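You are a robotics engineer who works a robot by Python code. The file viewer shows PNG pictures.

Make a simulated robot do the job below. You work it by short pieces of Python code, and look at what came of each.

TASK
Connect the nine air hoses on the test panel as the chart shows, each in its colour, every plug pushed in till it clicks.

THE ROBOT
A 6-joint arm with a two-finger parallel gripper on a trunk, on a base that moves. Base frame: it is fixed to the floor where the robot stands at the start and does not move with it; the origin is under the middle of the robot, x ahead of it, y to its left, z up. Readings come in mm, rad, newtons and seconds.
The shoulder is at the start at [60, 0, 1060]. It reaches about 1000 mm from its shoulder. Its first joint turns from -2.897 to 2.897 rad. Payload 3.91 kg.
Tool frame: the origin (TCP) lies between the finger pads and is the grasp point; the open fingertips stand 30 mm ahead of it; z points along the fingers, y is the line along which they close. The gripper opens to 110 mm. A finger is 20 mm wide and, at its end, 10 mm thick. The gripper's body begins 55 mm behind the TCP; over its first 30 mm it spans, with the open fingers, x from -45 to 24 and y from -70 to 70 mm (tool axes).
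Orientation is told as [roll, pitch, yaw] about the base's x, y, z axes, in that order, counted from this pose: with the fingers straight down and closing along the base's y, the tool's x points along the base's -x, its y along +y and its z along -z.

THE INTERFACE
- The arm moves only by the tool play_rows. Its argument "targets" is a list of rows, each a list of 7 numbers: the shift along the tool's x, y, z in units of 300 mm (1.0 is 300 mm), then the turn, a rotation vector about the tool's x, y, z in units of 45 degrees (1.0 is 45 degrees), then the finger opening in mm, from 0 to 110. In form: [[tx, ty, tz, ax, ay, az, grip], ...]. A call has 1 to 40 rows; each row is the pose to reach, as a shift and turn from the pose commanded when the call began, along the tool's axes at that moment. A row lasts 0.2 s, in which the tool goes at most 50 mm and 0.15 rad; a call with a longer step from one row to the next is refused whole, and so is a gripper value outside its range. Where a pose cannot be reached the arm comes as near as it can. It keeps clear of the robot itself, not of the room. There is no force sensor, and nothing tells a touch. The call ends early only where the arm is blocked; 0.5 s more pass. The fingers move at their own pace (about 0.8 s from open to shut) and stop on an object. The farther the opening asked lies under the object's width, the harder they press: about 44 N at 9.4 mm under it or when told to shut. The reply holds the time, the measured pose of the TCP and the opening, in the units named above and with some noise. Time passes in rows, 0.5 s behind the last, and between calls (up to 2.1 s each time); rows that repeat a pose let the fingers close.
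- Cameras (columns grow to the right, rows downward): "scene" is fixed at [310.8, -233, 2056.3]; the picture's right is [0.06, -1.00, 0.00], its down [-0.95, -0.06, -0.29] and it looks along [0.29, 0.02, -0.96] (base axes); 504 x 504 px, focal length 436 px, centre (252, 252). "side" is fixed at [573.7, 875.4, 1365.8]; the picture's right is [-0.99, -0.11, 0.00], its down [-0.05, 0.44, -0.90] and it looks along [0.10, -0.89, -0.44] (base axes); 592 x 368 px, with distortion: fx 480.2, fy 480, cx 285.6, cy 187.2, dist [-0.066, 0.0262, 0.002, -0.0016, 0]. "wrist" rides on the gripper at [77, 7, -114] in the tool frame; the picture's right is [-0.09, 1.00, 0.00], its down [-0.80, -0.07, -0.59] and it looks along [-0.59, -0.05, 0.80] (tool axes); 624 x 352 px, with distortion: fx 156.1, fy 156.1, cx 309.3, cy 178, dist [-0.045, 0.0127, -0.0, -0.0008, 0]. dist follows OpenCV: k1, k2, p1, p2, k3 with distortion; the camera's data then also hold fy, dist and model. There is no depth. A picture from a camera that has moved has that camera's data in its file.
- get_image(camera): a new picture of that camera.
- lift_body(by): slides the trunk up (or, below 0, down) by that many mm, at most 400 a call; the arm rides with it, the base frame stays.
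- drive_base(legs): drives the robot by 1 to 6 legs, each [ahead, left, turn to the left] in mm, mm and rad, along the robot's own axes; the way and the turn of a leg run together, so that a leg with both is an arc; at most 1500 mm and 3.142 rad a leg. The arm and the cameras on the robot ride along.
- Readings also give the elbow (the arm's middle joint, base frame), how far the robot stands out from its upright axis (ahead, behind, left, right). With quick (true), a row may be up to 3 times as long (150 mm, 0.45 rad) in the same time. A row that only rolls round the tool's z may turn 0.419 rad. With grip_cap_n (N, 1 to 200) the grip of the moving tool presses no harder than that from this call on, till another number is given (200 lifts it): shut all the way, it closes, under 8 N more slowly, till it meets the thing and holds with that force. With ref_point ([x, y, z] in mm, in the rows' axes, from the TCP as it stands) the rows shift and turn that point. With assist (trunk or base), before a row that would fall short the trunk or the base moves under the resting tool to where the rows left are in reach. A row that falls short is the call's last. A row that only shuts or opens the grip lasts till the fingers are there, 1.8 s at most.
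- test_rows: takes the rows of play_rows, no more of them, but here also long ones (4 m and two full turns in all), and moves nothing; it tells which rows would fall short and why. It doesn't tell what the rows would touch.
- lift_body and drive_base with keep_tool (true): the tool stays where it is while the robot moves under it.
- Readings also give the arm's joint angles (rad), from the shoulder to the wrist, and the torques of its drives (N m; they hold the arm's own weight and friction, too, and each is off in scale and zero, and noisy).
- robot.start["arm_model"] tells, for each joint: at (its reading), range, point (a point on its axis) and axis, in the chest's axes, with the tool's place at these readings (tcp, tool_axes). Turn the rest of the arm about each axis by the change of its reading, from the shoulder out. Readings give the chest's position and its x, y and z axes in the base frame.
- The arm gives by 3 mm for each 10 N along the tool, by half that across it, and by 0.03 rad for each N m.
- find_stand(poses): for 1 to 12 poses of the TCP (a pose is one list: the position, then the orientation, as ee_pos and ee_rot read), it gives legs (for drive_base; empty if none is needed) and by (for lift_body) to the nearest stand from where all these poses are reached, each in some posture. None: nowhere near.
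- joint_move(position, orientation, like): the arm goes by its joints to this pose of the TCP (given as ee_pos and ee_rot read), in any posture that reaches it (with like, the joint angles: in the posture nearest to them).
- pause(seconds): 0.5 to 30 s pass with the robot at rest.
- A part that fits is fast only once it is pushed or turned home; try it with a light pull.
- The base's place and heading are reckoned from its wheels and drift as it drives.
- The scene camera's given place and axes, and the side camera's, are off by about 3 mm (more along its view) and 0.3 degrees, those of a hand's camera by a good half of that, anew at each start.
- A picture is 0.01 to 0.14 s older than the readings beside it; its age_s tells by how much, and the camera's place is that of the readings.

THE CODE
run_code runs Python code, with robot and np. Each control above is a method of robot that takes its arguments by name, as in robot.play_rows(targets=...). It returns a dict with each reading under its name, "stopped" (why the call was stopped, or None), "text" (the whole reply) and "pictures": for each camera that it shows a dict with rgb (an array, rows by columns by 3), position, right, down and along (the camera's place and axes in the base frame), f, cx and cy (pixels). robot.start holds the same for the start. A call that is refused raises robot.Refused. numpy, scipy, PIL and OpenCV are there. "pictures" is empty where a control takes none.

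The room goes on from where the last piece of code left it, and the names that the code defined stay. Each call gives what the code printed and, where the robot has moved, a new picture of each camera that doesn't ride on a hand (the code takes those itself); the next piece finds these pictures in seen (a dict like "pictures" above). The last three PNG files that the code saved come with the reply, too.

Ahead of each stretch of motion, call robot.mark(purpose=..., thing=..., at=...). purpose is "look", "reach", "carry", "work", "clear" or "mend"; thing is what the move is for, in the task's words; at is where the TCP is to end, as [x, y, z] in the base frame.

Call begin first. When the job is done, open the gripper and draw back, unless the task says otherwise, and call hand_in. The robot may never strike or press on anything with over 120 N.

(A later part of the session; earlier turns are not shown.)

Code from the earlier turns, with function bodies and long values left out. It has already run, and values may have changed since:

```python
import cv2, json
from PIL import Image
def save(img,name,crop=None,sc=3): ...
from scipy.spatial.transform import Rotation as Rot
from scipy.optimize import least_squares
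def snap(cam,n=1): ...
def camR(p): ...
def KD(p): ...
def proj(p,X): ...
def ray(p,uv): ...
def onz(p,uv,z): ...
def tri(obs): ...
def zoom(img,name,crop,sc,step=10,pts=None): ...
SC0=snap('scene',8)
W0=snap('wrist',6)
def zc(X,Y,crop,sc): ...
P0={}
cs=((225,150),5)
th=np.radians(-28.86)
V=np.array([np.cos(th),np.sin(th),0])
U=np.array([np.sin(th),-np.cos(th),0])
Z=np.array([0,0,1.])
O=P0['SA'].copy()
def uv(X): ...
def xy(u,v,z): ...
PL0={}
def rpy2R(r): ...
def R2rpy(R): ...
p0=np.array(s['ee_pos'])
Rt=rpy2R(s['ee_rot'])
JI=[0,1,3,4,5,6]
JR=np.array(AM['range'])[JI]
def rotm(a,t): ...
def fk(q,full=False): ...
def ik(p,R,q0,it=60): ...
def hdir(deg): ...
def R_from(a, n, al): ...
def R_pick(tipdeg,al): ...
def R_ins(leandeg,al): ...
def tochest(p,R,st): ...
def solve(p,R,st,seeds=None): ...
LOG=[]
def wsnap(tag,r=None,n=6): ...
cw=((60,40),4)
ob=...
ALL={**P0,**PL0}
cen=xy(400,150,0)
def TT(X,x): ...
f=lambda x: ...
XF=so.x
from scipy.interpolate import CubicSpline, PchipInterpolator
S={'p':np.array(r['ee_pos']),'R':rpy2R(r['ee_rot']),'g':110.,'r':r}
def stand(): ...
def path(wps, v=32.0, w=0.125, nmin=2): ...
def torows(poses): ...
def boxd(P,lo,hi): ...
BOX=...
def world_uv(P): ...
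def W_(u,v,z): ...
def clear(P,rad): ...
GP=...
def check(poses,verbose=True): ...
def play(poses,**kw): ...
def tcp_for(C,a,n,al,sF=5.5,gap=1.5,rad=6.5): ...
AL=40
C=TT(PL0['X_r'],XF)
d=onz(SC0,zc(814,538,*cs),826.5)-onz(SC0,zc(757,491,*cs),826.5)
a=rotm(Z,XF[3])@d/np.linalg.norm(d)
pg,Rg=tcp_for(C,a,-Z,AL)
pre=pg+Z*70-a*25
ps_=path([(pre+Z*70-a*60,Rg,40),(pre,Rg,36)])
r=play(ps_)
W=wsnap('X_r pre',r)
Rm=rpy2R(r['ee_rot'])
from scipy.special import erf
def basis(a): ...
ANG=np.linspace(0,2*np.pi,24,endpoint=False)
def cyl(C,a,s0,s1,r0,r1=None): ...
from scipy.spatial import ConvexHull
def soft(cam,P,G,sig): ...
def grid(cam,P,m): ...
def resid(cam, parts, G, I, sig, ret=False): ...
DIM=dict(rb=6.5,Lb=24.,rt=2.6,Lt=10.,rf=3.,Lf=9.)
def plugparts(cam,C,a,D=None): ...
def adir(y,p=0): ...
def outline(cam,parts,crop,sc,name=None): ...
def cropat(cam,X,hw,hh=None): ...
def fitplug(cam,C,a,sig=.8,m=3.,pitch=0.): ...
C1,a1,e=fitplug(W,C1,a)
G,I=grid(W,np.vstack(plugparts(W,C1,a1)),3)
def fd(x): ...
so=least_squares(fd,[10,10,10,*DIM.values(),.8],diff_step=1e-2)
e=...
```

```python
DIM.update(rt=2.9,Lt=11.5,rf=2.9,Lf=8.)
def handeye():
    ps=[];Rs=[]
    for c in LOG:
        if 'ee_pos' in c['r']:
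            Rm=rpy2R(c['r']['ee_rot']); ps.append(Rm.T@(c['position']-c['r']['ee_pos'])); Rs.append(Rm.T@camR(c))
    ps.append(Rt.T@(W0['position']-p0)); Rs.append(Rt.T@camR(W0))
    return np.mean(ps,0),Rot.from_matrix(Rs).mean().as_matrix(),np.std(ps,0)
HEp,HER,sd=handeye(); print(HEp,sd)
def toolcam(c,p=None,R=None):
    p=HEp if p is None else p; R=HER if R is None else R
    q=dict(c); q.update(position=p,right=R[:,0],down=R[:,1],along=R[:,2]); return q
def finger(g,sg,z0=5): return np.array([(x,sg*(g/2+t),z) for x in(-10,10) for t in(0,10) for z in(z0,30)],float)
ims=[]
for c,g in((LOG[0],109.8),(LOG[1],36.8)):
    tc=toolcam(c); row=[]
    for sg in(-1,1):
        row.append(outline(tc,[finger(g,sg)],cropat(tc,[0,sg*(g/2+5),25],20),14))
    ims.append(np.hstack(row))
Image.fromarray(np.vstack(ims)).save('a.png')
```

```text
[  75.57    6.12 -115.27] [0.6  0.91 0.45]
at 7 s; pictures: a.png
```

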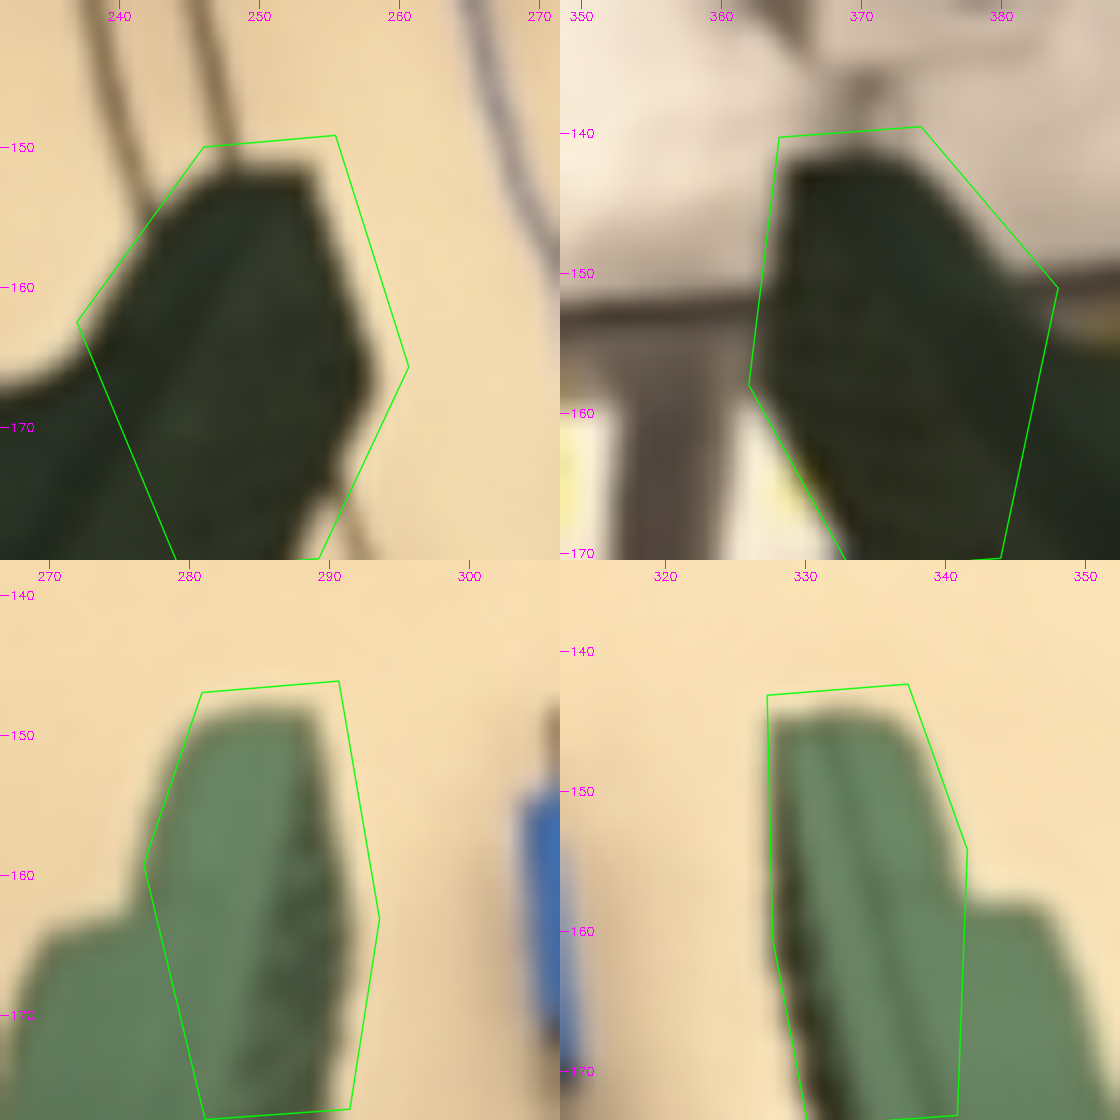

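```python
DHE=np.array([1.0,0.8,0.75])
def toolpose(c):
    R=camR(c)@HER.T; return c['position']-R@HEp,R
def cc_(c):
    q=dict(c); q['position']=c['position']+toolpose(c)[1]@DHE; return q
ZP=826.4
C1,a1,e=fitplug(cc_(W),onz(cc_(W),(308.6,162),ZP),a1,sig=1.05); print(C1,e)
pt,Rt_=toolpose(W); print('cam-derived minus cmd',pt-S['p'],Rot.from_matrix(Rt_@S['R'].T).as_rotvec()*1000)
def cmd_for(p,R,c):
    # command that should give the true pose (p,R), from the offset seen in picture c
    pt,Rc=toolpose(c); return p-(pt-S['p']),(Rc@S['R'].T).T@R
pg,Rg=tcp_for(C1,a1,-Z,AL,gap=1.8)
pc,Rc=cmd_for(pg,Rg,W)
ps_=path([(pc+Z*22,Rc,34),(pc,Rc,32)],v=22); check(ps_)
r=play(ps_); W=wsnap('X_r at',r)
pt,Rt_=toolpose(W); print('true-goal',pt-pg,Rot.from_matrix(Rt_@Rg.T).as_rotvec()*1000, np.array(r['ee_pos'])-pt)
C2,a2,e=fitplug(cc_(W),C1,a1,sig=1.05,m=2.5); print(C2,C2-C1,np.degrees(np.arctan2(a2@V,a2@U)),e)
print(tri([(cc_(LOG[-2]),proj(cc_(LOG[-2]),C1)[0]),(cc_(W),proj(cc_(W),C2)[0])]))
outline(cc_(W),plugparts(W,C2,a2),cropat(W,C2,40),10,'a.png')
for k in ['rf','k4f','rn']:
    o=[]
    for cam in LOG[-2:]:
        cam=cc_(cam); c0=TT(PL0[k],XF)+[2,-3,0]; c0[2]=ZP; c,aa,e=fitplug(cam,c0,V*(1 if k[-1]=='f' else -1),sig=1.05); o.append((cam,proj(cam,c)[0]))
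    print(k,tri(o))
```

```text
[ 705.76 -599.74  826.4 ] 8.079641948512418
cam-derived minus cmd [-0.47 -0.78  0.84] [-0.48  2.14  0.74]
rows 5 clear (30.0, 'hand', 'table', 4) jointmargin 0.27 maxdq 0.03 min|q5| 1.35 q [ 0.18  1.6   0.31 -0.9   1.35 -1.31]
t 9.3 stop None err [ 0.96  0.3  -0.31] mrad [-1. -1. -1.] grip 32.1 chest z 1059.9
true-goal [ 0.35 -0.19 -0.8 ] [-1.89 -1.62 -1.48] [ 1.07  1.27 -0.35]
[ 706.06 -598.7   826.4 ] [0.3  1.03 0.  ] -9.080142457281655 9.452428886509079
(array([ 696.12, -615.2 ,  773.93]), [array([0.2 , 0.12]), array([-0.27, -0.16])])
rf (array([ 770.96, -739.25,  827.87]), [array([-0.01,  0.03]), array([ 0.01, -0.04])])
k4f (array([ 713.74, -776.65,  826.6 ]), [array([-0.03,  0.03]), array([ 0.04, -0.05])])
rn (array([ 350.2 , -503.23,  827.13]), [array([0.1 , 0.25]), array([-0.09, -0.43])])
at 9 s; pictures: scene, side, a.png
```

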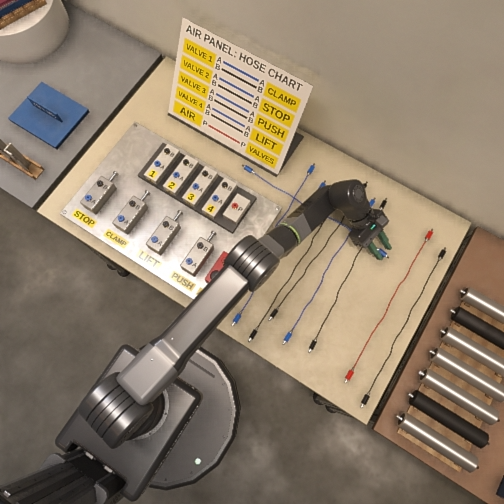

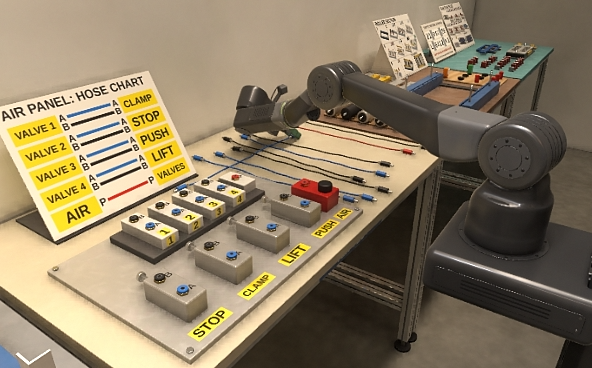

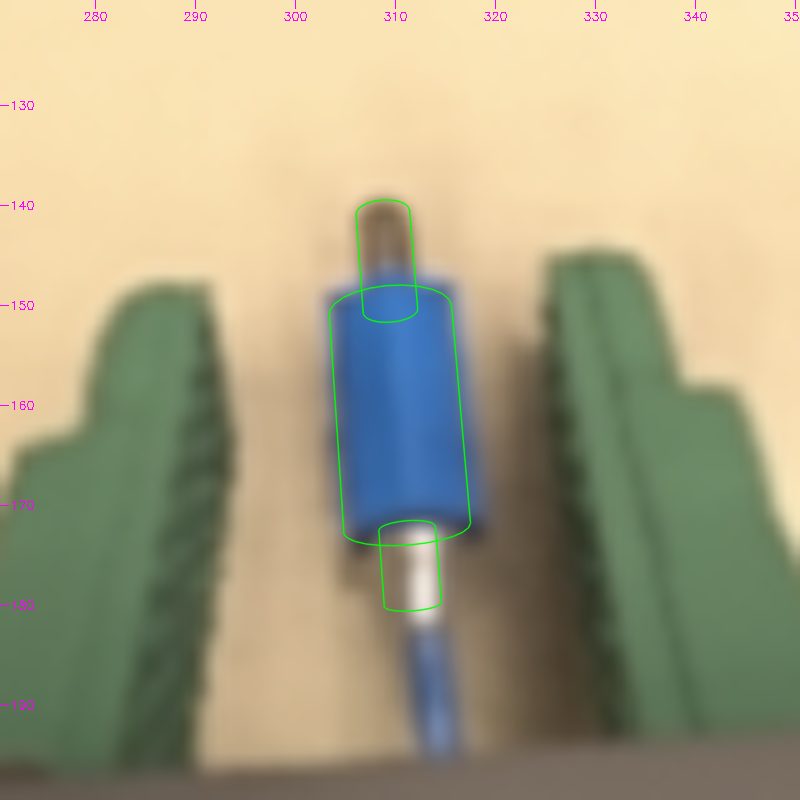

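```python
r=play([(S['p'],S['R'],0.)]); print(r['text'])
W=wsnap('X_r closed',r)
pt,Rt_=toolpose(W); print('true-goal',pt-pg,Rot.from_matrix(Rt_@Rg.T).as_rotvec()*1000, np.array(r['ee_pos'])-pt)
zoom(W['rgb'],'a.png',cropat(W,C2,40),10)
sd=snap('side',6); zoom(sd['rgb'],'b.png',cropat(sd,C2,40),10)
```

```text
t 9.8 stop None err [ 0.96  0.2  -0.21] mrad [-0.  1. -2.] grip 14.1 chest z 1059.9
clock: 9.8
ee_pos: [718.1, -585.1, 847.6]
ee_rot: [-0.001, 0.872, 0.893]
gripper_width: 14.1
joint angles: [0.18, 1.6, 0.0, 0.298, -0.901, 1.358, -1.314]
joint torques: [0.26, -45.73, -0.06, -10.37, -1.34, 0.24, -0.02]
elbow: [575.2, -217.6, 1097.5]
joints allow a turn about the tool's z of: [4.189, -1.571]
trunk travel left (down, up): [-475.0, 65.0]
robot x, y, heading: [186.3, 80.3, -0.498]
stands out: [862.0, 280.0, 280.0, 364.0]
chest position: [187.0, 81.1, 1059.9]
chest axes: [[0.8782, -0.4783, -0.0023], [0.4783, 0.8782, 0.0006], [0.0018, -0.0017, 1.0]]
true-goal [ 0.2  -0.23 -0.8 ] [-1.46 -1.18 -1.31] [ 1.22  1.22 -0.24]
at 10 s; pictures: scene, side, a.png, b.png
```

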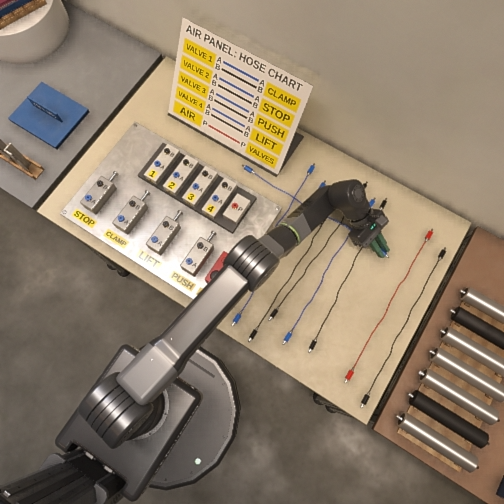

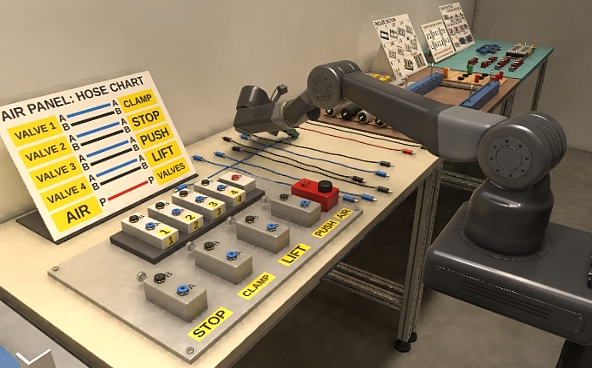

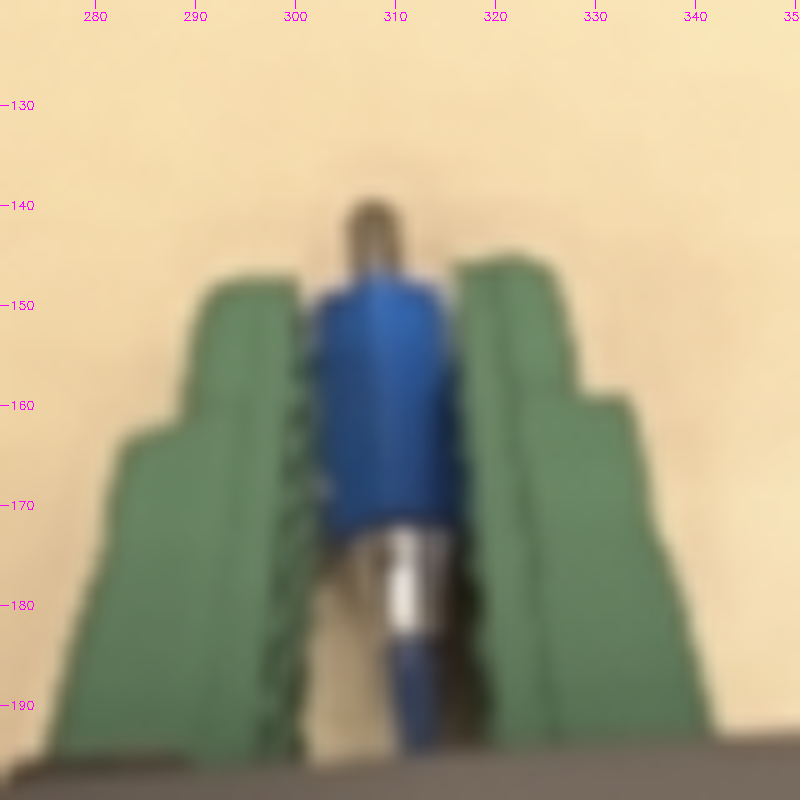

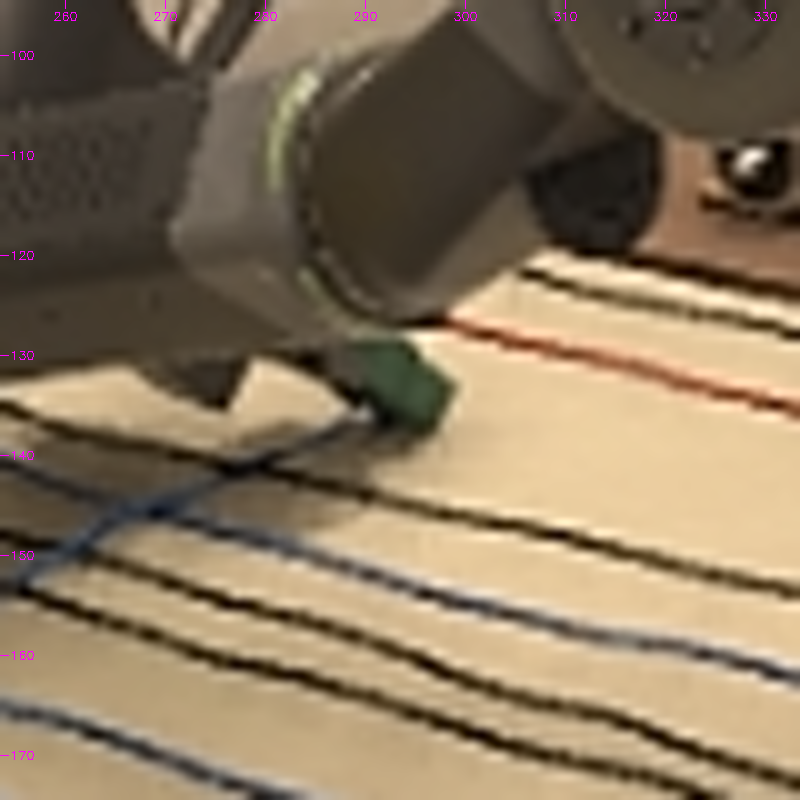

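```python
WG=W; pG,RG=toolpose(WG)
from scipy.spatial.transform import Slerp
def slerp(A,B,t): return Slerp([0,1],Rot.from_matrix([A,B]))(t).as_matrix()
Ri=R_ins(0,AL)
PORT={k:TT(v,XF)-[0,0,XF[2]] for k,v in P0.items()}
robot.mark(purpose='carry',thing='blue hose, first plug to VALVE 1 A',at=(PORT['1A']-Ri[:,2]*30+[0,0,7]).round().tolist())
R1=S['R']
wp=[(S['p']+Z*50,slerp(R1,Ri,.05),0),(W_(800,310,1045),slerp(R1,Ri,.35),0),(W_(620,250,1060),slerp(R1,Ri,.65),0)]
ps_=path(wp); check(ps_); print(robot.test_rows(targets=torows(ps_))['text'])
r=play(ps_); W=wsnap('carry1',r)
sc=snap('scene',4); sd=snap('side',4)
zoom(sc['rgb'],'a.png',(130,120,430,340),4); zoom(sd['rgb'],'b.png',(120,0,450,240),4); zoom(W['rgb'],'c.png',(160,40,480,220),4,step=20)
```

```text
rows 15 clear (50.2, 'hand', 'table', 0) jointmargin 0.17 maxdq 0.11 min|q5| 1.36 q [ 0.19  0.92  0.76  0.14  1.52 -1.71]
every row is in reach
t 13.3 stop None err [ 0.31 -0.7   1.2 ] mrad [7. 2. 1.] grip 14.1 chest z 1059.9
at 13 s; pictures: scene, side, a.png, b.png, c.png
```

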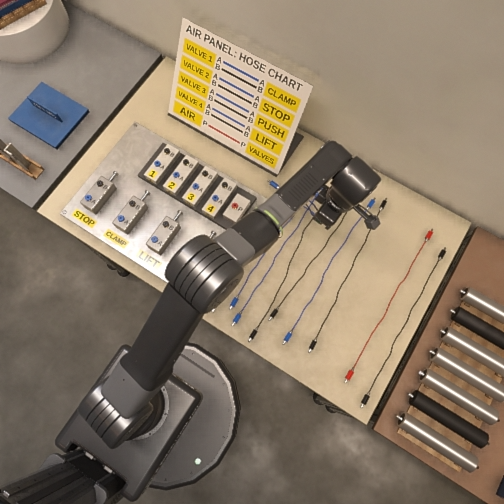

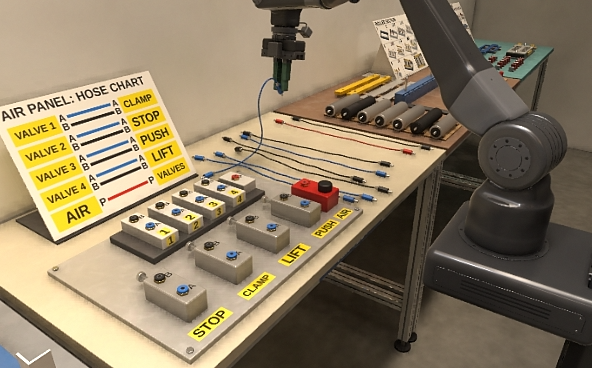

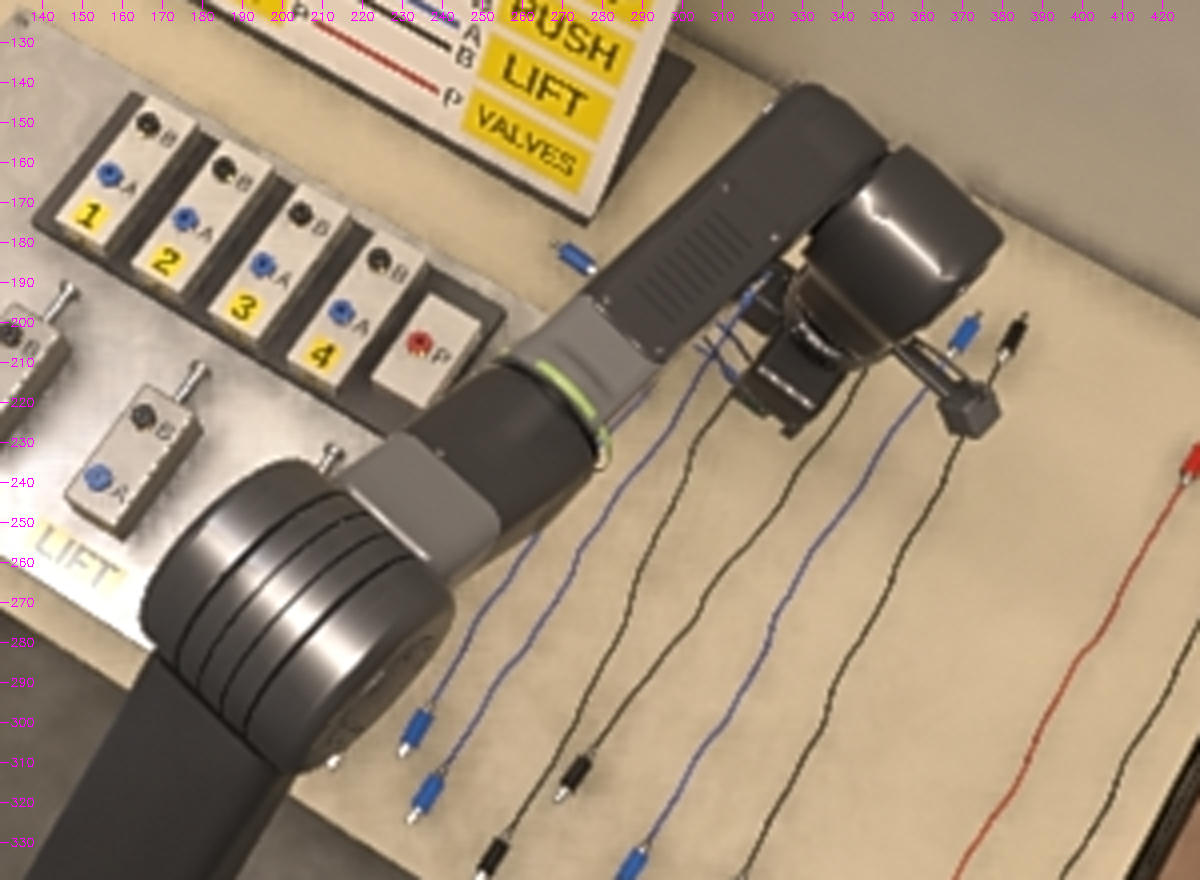

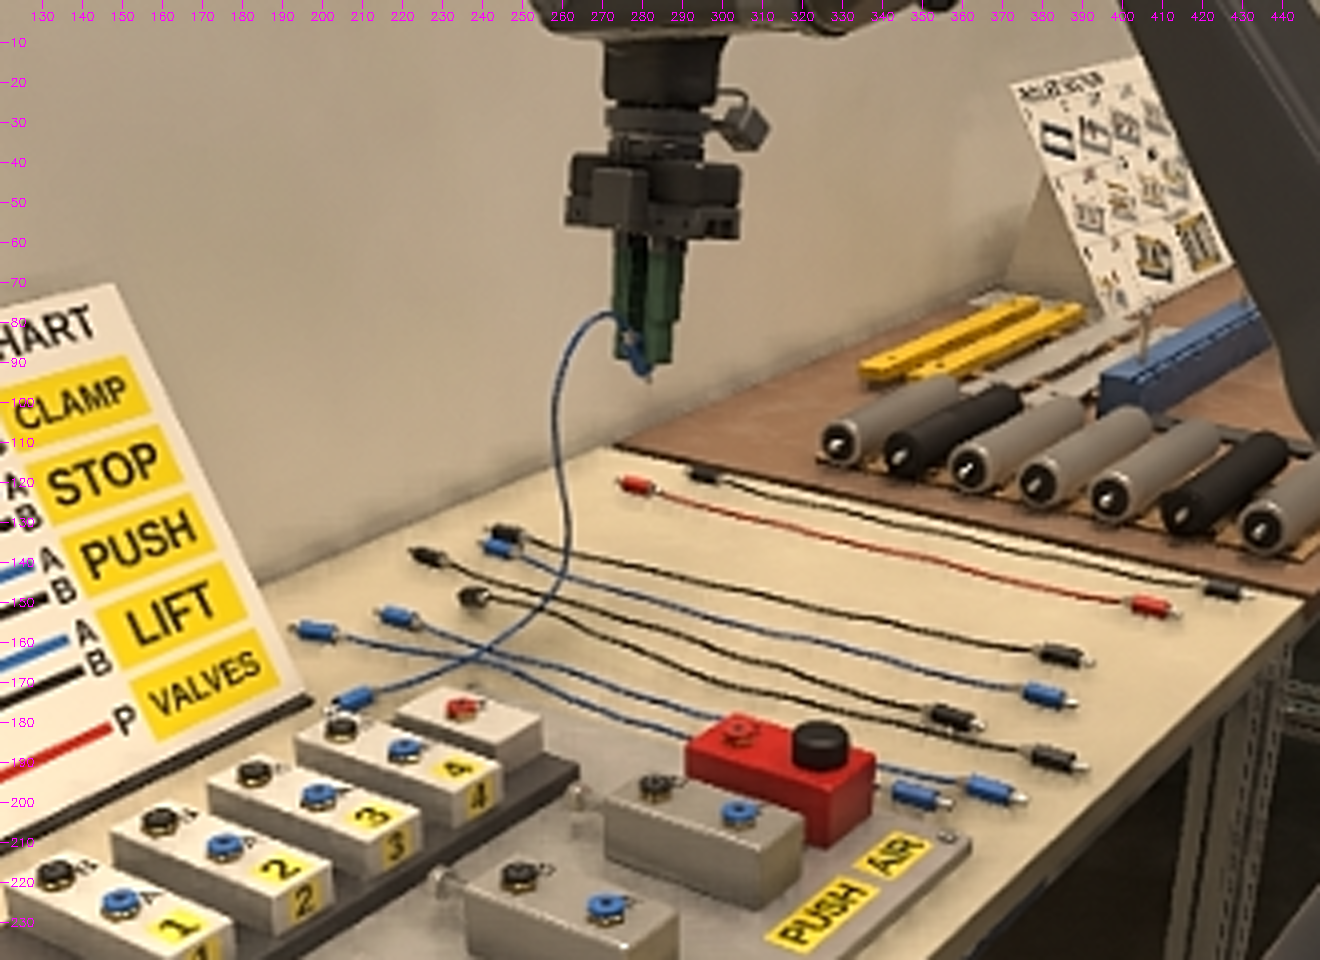

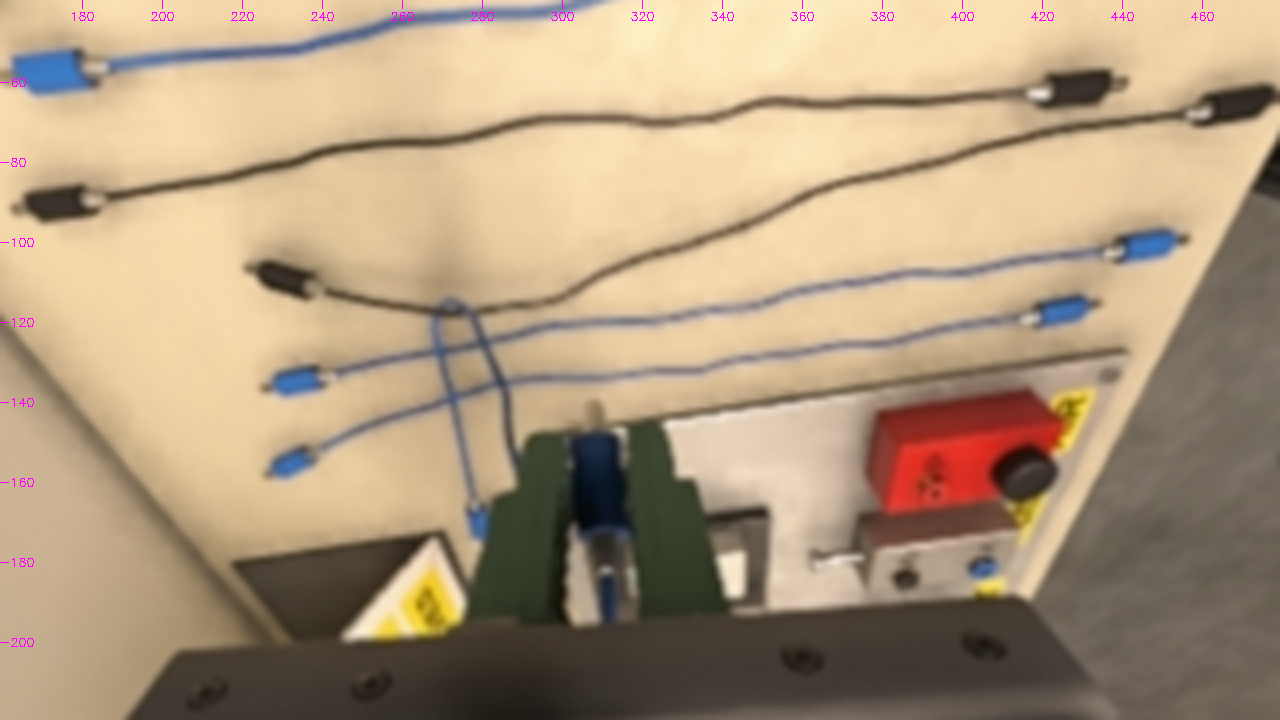

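```python
def hexp(C,a,s0,s1,af,roll):
    a,b,c=basis(a); t=np.radians(np.arange(6)*60+roll); ring=(np.outer(np.cos(t),b)+np.outer(np.sin(t),c))*af/np.sqrt(3)
    return np.vstack([C+a*s0+ring,C+a*s1+ring])
Wp=cc_(LOG[2]); G,I=grid(Wp,np.vstack(plugparts(Wp,C2,a2)),4)
def fd(x,ret=False):
    C=C2+[x[0]-10,x[1]-10,0]; a_=adir(np.arctan2(a2[1],a2[0])+(x[2]-10)/20); h=x[4]/2
    parts=[cyl(C,a_,-h-x[8],-h,x[7]),hexp(C,a_,-h,h,x[3],0),cyl(C,a_,h,h+x[6],x[5])]
    return parts if ret else resid(Wp,parts,G,I,x[9])
so=least_squares(fd,[10,10,10,13.5,24,2.9,11,3,10,1.],diff_step=1e-2); print(so.x,so.fun.std())
outline(Wp,fd(so.x,True),cropat(Wp,C2,25),14,'a.png')
# in-hand pose from the closing picture
Wc=cc_(WG); tip=onz(Wc,(307.7,139.9),827.6); back=onz(Wc,(310.2,172.8),827.6+7)
print('tip',RG.T@(tip-pG),'back top',RG.T@(back-pG), 'C2',RG.T@(C2+[0,0,1.2]-pG), RG.T@a2)
robot.mark(purpose='carry',thing='blue hose, first plug to VALVE 3 A',at=(PORT['3A']-Ri[:,2]*30+[0,0,7]).round().tolist())
hv,_=tcp_for(PORT['3A']+Z*(24+70)+U*25,-Z,-U,AL)
ps_=path([(W_(430,215,1030),slerp(S['R'],Ri,.6),0),(hv,Ri,0)]); check(ps_)
r=play(ps_); W=wsnap('3A hi',r)
zoom(W['rgb'],'b.png',(160,20,480,220),4,step=20,pts=proj(cc_(W),list(PORT.values())))
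```

```text
[ 9.58  9.73 10.48 12.01 24.7   2.54 10.17  1.56  9.79  1.26] 8.800123296701559
tip [10.55 -0.55 44.09] back top [-8.94  0.31  9.95] C2 [-4.96  0.73 25.59] [ 0.64 -0.01  0.77]
rows 12 clear (135.8, 'hand', 'valves', 11) jointmargin 0.51 maxdq 0.06 min|q5| 1.16 q [-0.15  0.86  1.13  0.76  1.16 -1.74]
t 16.8 stop None err [ 1.56 -1.98 -1.68] mrad [-2.  3.  4.] grip 14.1 chest z 1060.0
at 17 s; pictures: scene, side, a.png, b.png
```

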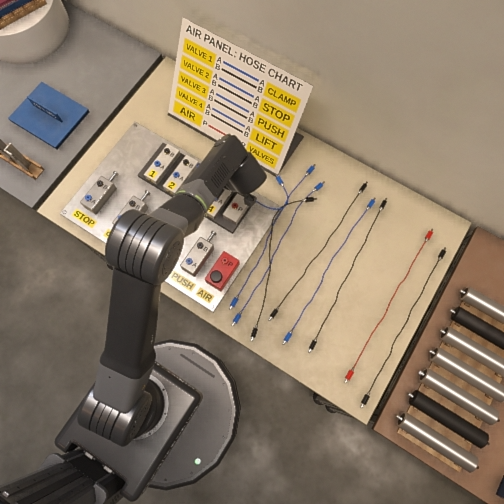

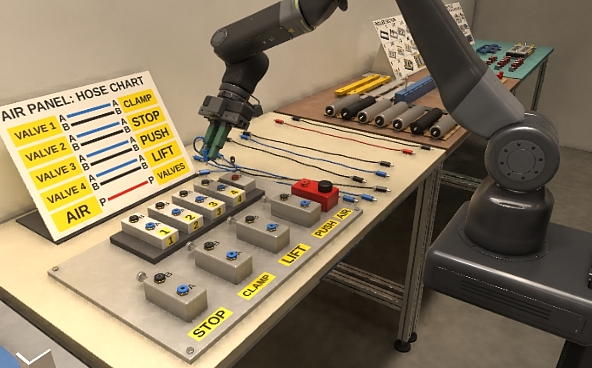

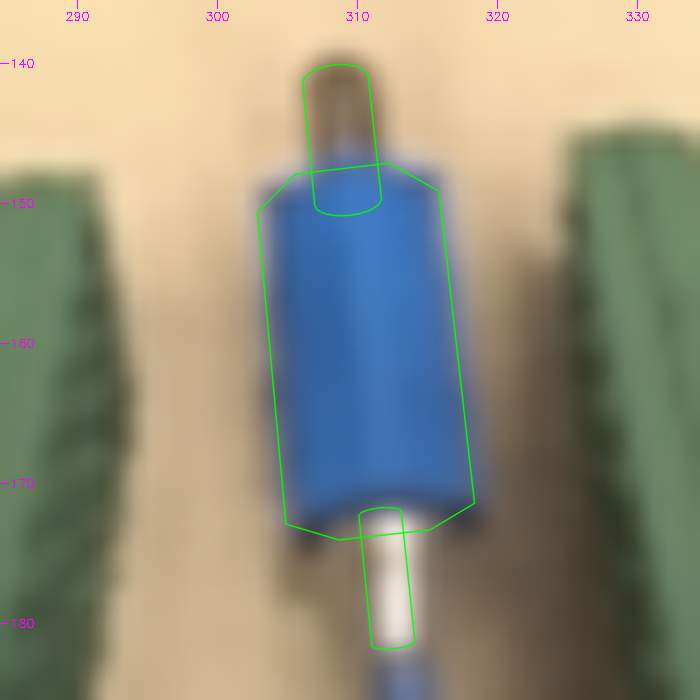

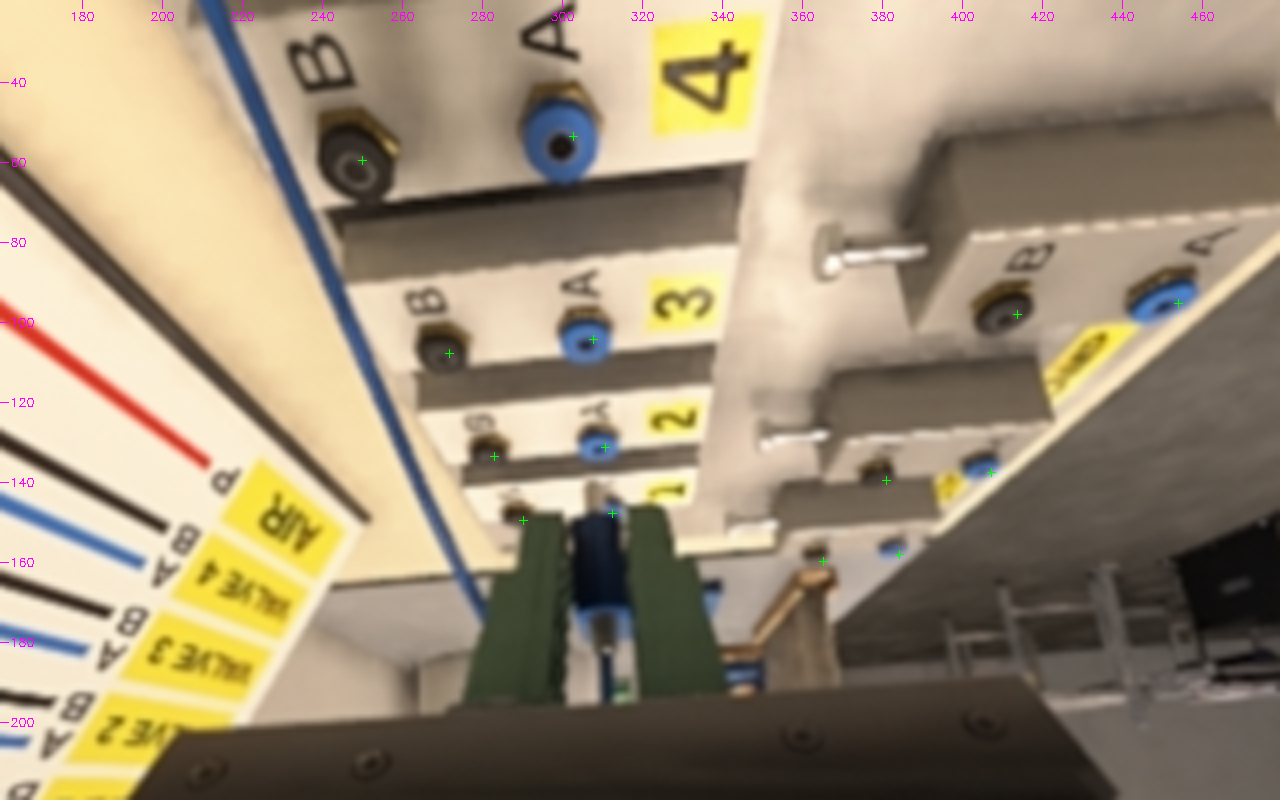

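```python
sc=snap('scene',8); sd=snap('side',8)
zoom(sc['rgb'],'a.png',(220,150,350,350),7); zoom(sd['rgb'],'b.png',(170,110,400,215),6); zoom(W['rgb'],'c.png',(0,0,624,352),2,step=20)
```

```text
at 17 s; pictures: a.png, b.png, c.png
```

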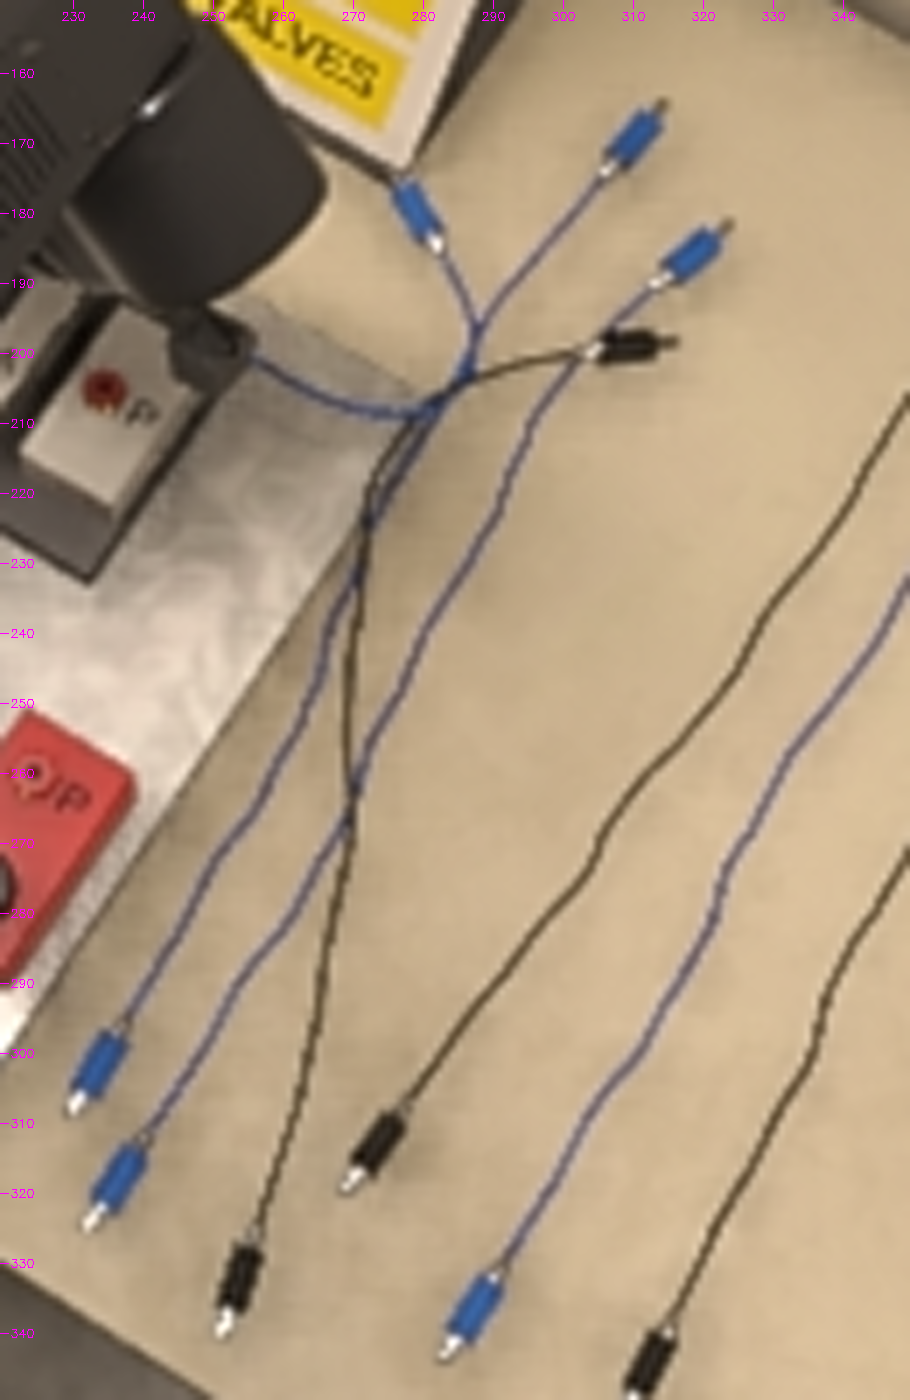

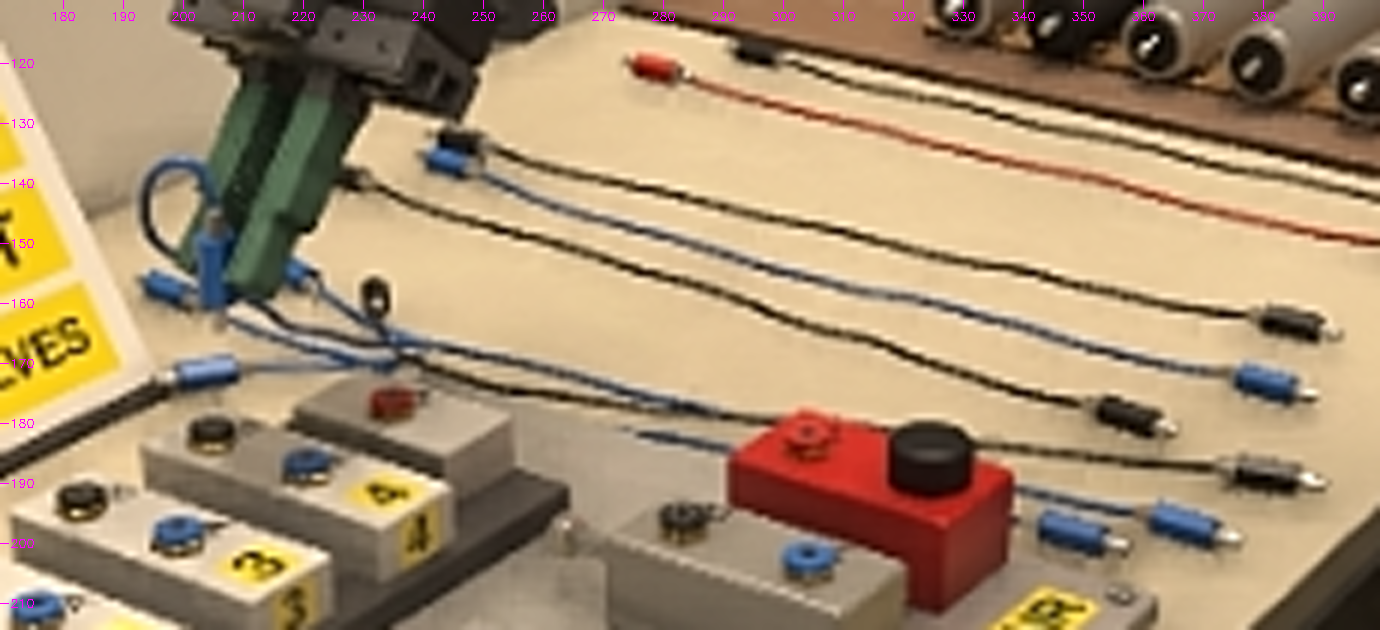

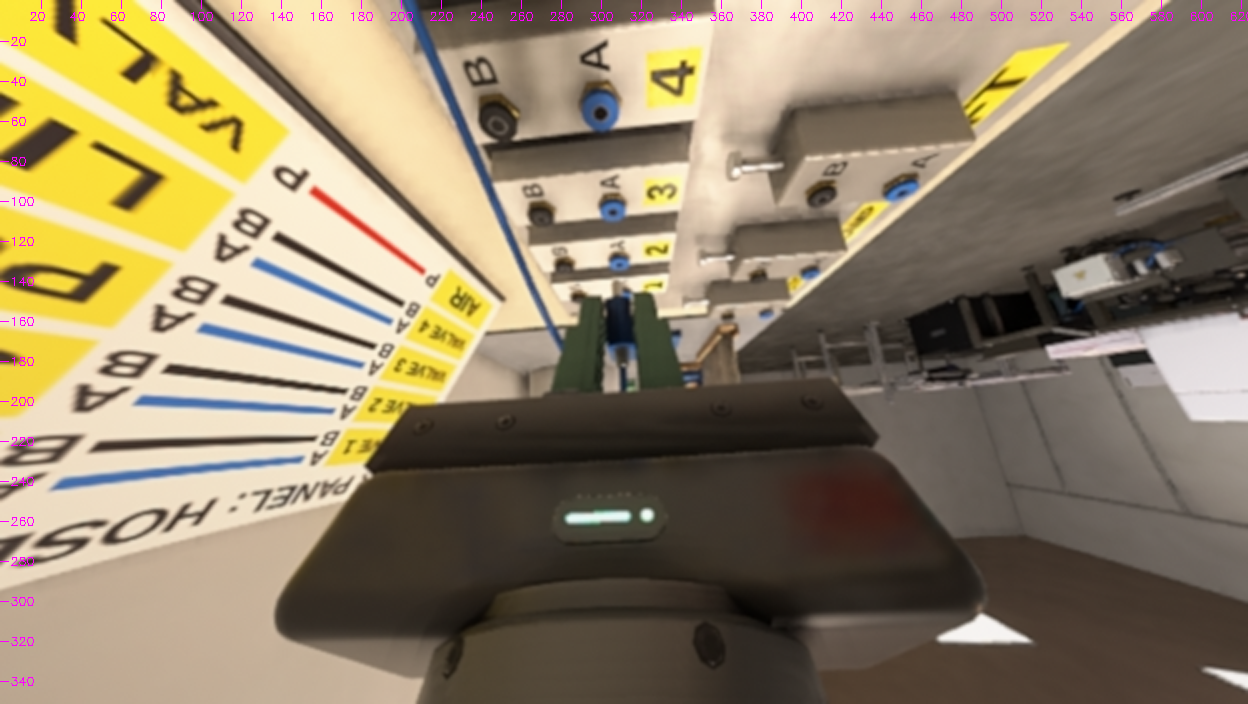

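```python
PD=dict(rc=8.,hc=3.,rh=3.1,rn=8.6,hn=5.)
def portparts(X,D=None):
    D=D or PD
    return [cyl(X,Z,-.01,0,D['rh']),cyl(X,Z,-.01,0,D['rc']),cyl(X,Z,-D['hc'],0,D['rc']),cyl(X,Z,-D['hc']-D['hn'],-D['hc'],D['rn'])]
def fitport(cam,X,sig=1.05,extra=[],first=True):
    R=camR(cam); d=X-cam['position']; d/=np.linalg.norm(d); e1=np.cross(d,Z); e1/=np.linalg.norm(e1); e2=np.cross(d,e1)
    X=X.copy()
    for sg,mm in (((1.8,3.5),) if first else ())+((sig,2.),):
        G,I=grid(cam,np.vstack(portparts(X)),mm); X0=X.copy()
        so=least_squares(lambda d:resid(cam,extra+portparts(X0+(d[0]-10)*e1+(d[1]-10)*e2),G,I,sg),np.ones(2)*10,diff_step=5e-3,loss='soft_l1',f_scale=10)
        X=X0+(so.x[0]-10)*e1+(so.x[1]-10)*e2
    return proj(cam,X)[0],X,so.fun.std()
Wc=cc_(W); cw=((160,20),4)
g0={'4A':(562,146),'4B':(357,168),'3A':(585,345),'3B':(443,355),'2A':(598,447),'2B':(489,451),'LB':(1003,315),'LA':(1163,303),'CB':(877,473),'CA':(981,467),'SA':(893,549),'SB':(816,553)}
X=onz(Wc,zc(*g0['4A'],*cw),878); X3=onz(Wc,zc(*g0['3A'],*cw),878)
G,I=grid(Wc,np.vstack(portparts(X)),2.5)
fd=lambda x:resid(Wc,portparts(X+[x[0]-10,x[1]-10,0],dict(zip(PD,x[2:7]))),G,I,x[7])
so=least_squares(fd,[10,10,*PD.values(),1.05],diff_step=1e-2); print(so.x,so.fun.std())
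PD.update(zip(PD,so.x[2:7]))
OBS=[];ims=[]
for k,v in g0.items():
    X=onz(Wc,zc(*v,*cw),878); u_,X,e=fitport(Wc,X,first=False); OBS.append((len(LOG)-1,k,u_)); print(k,u_,u_-zc(*v,*cw),round(e,1))
    ims.append(outline(Wc,portparts(X),cropat(Wc,X,15),11))
Image.fromarray(np.vstack([np.hstack(ims[i:i+4]) for i in(0,4,8)])).save('a.png')
NOM={'1A':(105,200),'1B':(105,250),'2A':(175,200),'2B':(175,250),'3A':(245,200),'3B':(245,250),'4A':(315,200),'4B':(315,250),'VP':(376.8,209.7),'AP':(443,54.8),
'SA':(0,0),'SB':(0,55),'CA':(120,0),'CB':(120,55),'LA':(240,0),'LB':(240,55),'PA':(360,0),'PB':(360,55)}
def nomxyz(k,x):
    t=x[3]; Vv=np.array([np.cos(t),np.sin(t),0]); Uu=np.array([np.sin(t),-np.cos(t),0])
    return np.array([x[0],x[1],x[2]])+(NOM[k][0]-245)*Uu+(NOM[k][1]-200)*Vv
f=lambda x:np.concatenate([proj(cc_(LOG[i]),nomxyz(k,x))[0]-u_ for i,k,u_ in OBS])
so=least_squares(f,[*PORT['3A'],th]); PX=so.x; print(PX[:3],np.degrees(PX[3]),PORT['3A']); print(so.fun.reshape(-1,2).T)
```

```text
[ 9.85  9.35  7.79  5.99  3.   13.73  0.    1.86] 6.715946823422015
4A [300.24  54.93] [ 0.11 -1.2 ] 14.0
4B [248.38  61.73] [-0.49  0.11] 14.7
3A [305.86 104.49] [-0.01 -1.38] 13.1
3B [270.09 108.26] [-0.28 -0.11] 16.2
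2A [309.19 130.84] [ 0.07 -0.53] 13.3
2B [281.91 134.3 ] [0.04 1.93] 12.2
LB [410.25  98.15] [-0.13 -0.22] 9.2
LA [450.79  95.57] [0.41 0.2 ] 9.5
CB [378.84 139.19] [-0.04  1.32] 6.6
CA [405.09 137.24] [0.21 0.86] 7.4
SA [382.88 157.16] [0.   0.29] 4.2
SB [363.15 158.3 ] [-0.47  0.42] 4.4
[860.31 -34.56 877.82] -28.606912804116497 [856.7  -35.41 879.6 ]
[[-0.67  0.21  0.11  0.3   0.16  0.17 -0.   -0.72  0.3  -0.02  0.29  0.75]
 [-0.01 -0.74  0.26  0.03  0.39 -0.65  0.32 -0.2   0.09  0.12  0.57  0.86]]
at 17 s; pictures: a.png
```

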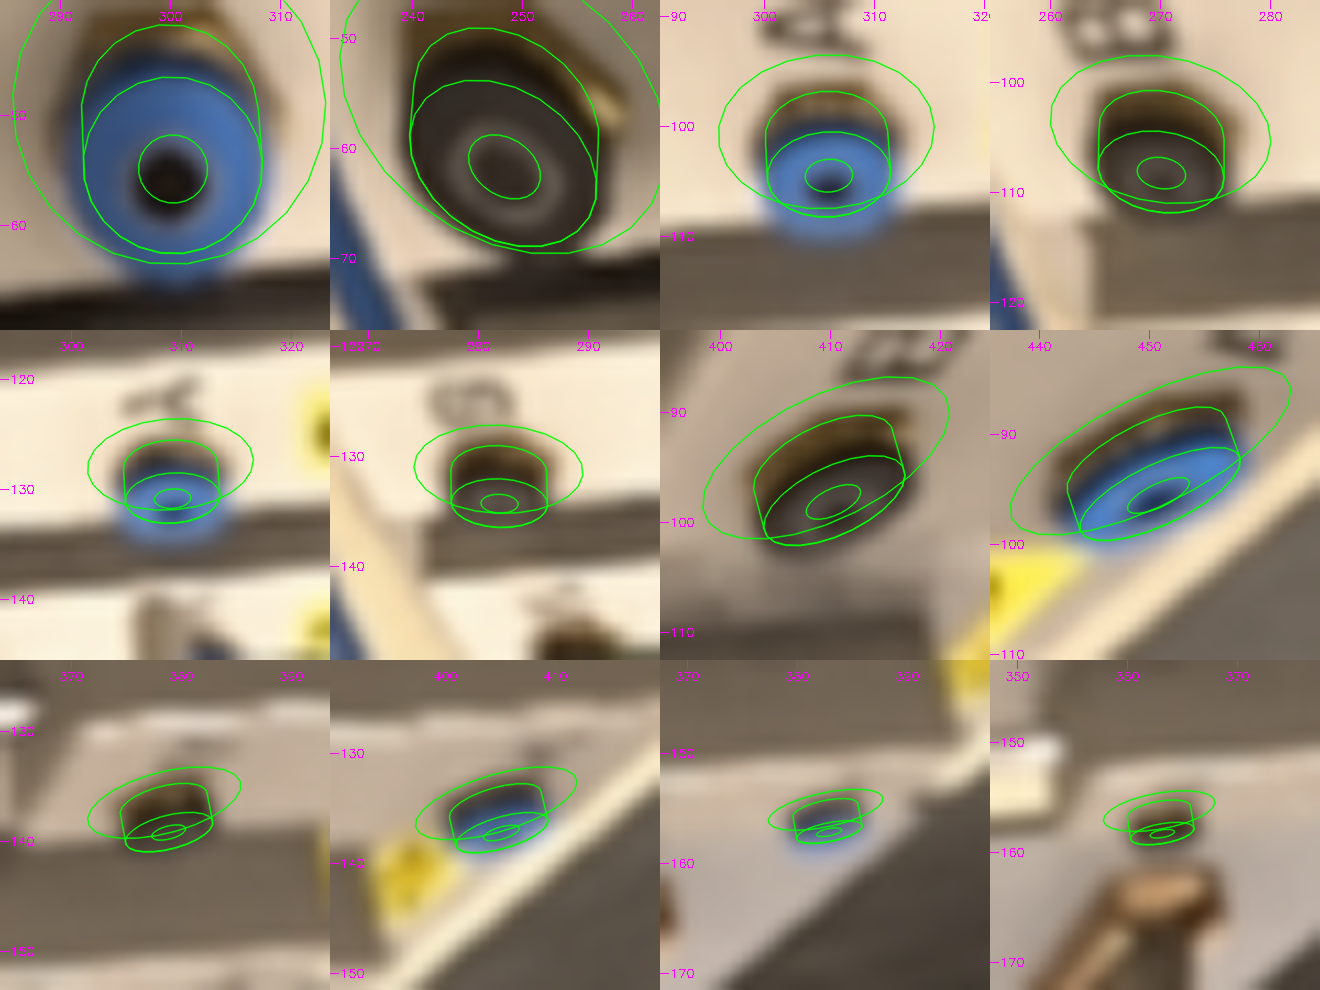

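```python
PD=dict(rc=9.,hc=3.3,rh=3.3,rn=9.4,hn=4.5)
def blueness(I): return np.clip((I[:,2]-I[:,0])/(I.sum(1)/3+25),0,None)
def fithole(cam,X,sig=1.05,rr=6.5):
    d=X-cam['position']; d/=np.linalg.norm(d); e1=np.cross(d,Z); e1/=np.linalg.norm(e1); e2=np.cross(d,e1); X=X.copy()
    for it in range(2):
        G,I=grid(cam,cyl(X,Z,-.01,0,rr),0.3); X0=X.copy()
        def f(d):
            Y=X0+(d[0]-10)*e1+(d[1]-10)*e2
            return resid(cam,[cyl(Y,Z,-.01,0,3.2),cyl(Y,Z,-.01,0,4.7)],G,I,sig)
        so=least_squares(f,np.ones(2)*10,diff_step=5e-3); X=X0+(so.x[0]-10)*e1+(so.x[1]-10)*e2
    return proj(cam,X)[0],X,so.fun.std()
OBS=[];ims=[]
for k,v in g0.items():
    X=onz(Wc,zc(*v,*cw),878); u_,X,e=fitport(Wc,X,first=False); OBS.append((len(LOG)-1,k,u_)); print(k,u_,u_-zc(*v,*cw),round(e,1), (fithole(Wc,X)[0]-u_) if k in('4A','4B','3A','3B','LA','LB') else '')
    ims.append(outline(Wc,portparts(X),cropat(Wc,X,15),11))
Image.fromarray(np.vstack([np.hstack(ims[i:i+4]) for i in(0,4,8)])).save('a.png')
so=least_squares(f,[*PORT['3A'],th]); PX=so.x; print(PX[:3],np.degrees(PX[3]),PORT['3A']); print(so.fun.reshape(-1,2).T)
```

```text
4A [299.68  55.94] [-0.45 -0.19] 12.6 [0.1  0.45]
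4B [248.94  62.57] [0.07 0.95] 11.8 [-0.35 -0.08]
3A [306.1  105.22] [ 0.22 -0.66] 12.3 [-0.2   0.56]
3B [270.62 110.19] [0.24 1.82] 10.2 [-0.57 -0.79]
2A [310.58 131.12] [ 1.45 -0.26] 12.3 
2B [279.5  131.85] [-2.37 -0.53] 12.5 
LB [410.4   99.71] [0.02 1.33] 6.5 [-0.53 -0.12]
LA [450.79  95.67] [0.42 0.3 ] 7.4 [ 1.2  -0.25]
CB [380.69 137.59] [ 1.82 -0.28] 7.0 
CA [404.01 137.64] [-0.86  1.27] 8.2 
SA [383.33 157.05] [0.46 0.18] 5.1 
SB [364.66 158.  ] [1.03 0.13] 5.1 
[860.72 -33.67 877.72] -28.35889701795292 [856.7  -35.41 879.6 ]
[[-0.24 -0.05 -0.02  0.08 -0.99  2.92 -0.25 -0.75 -1.34  1.3   0.21 -0.4 ]
 [-0.07 -0.48 -0.04 -1.4   0.33  2.07 -1.11 -0.3   1.71 -0.32  0.64  1.14]]
at 17 s; pictures: a.png
```

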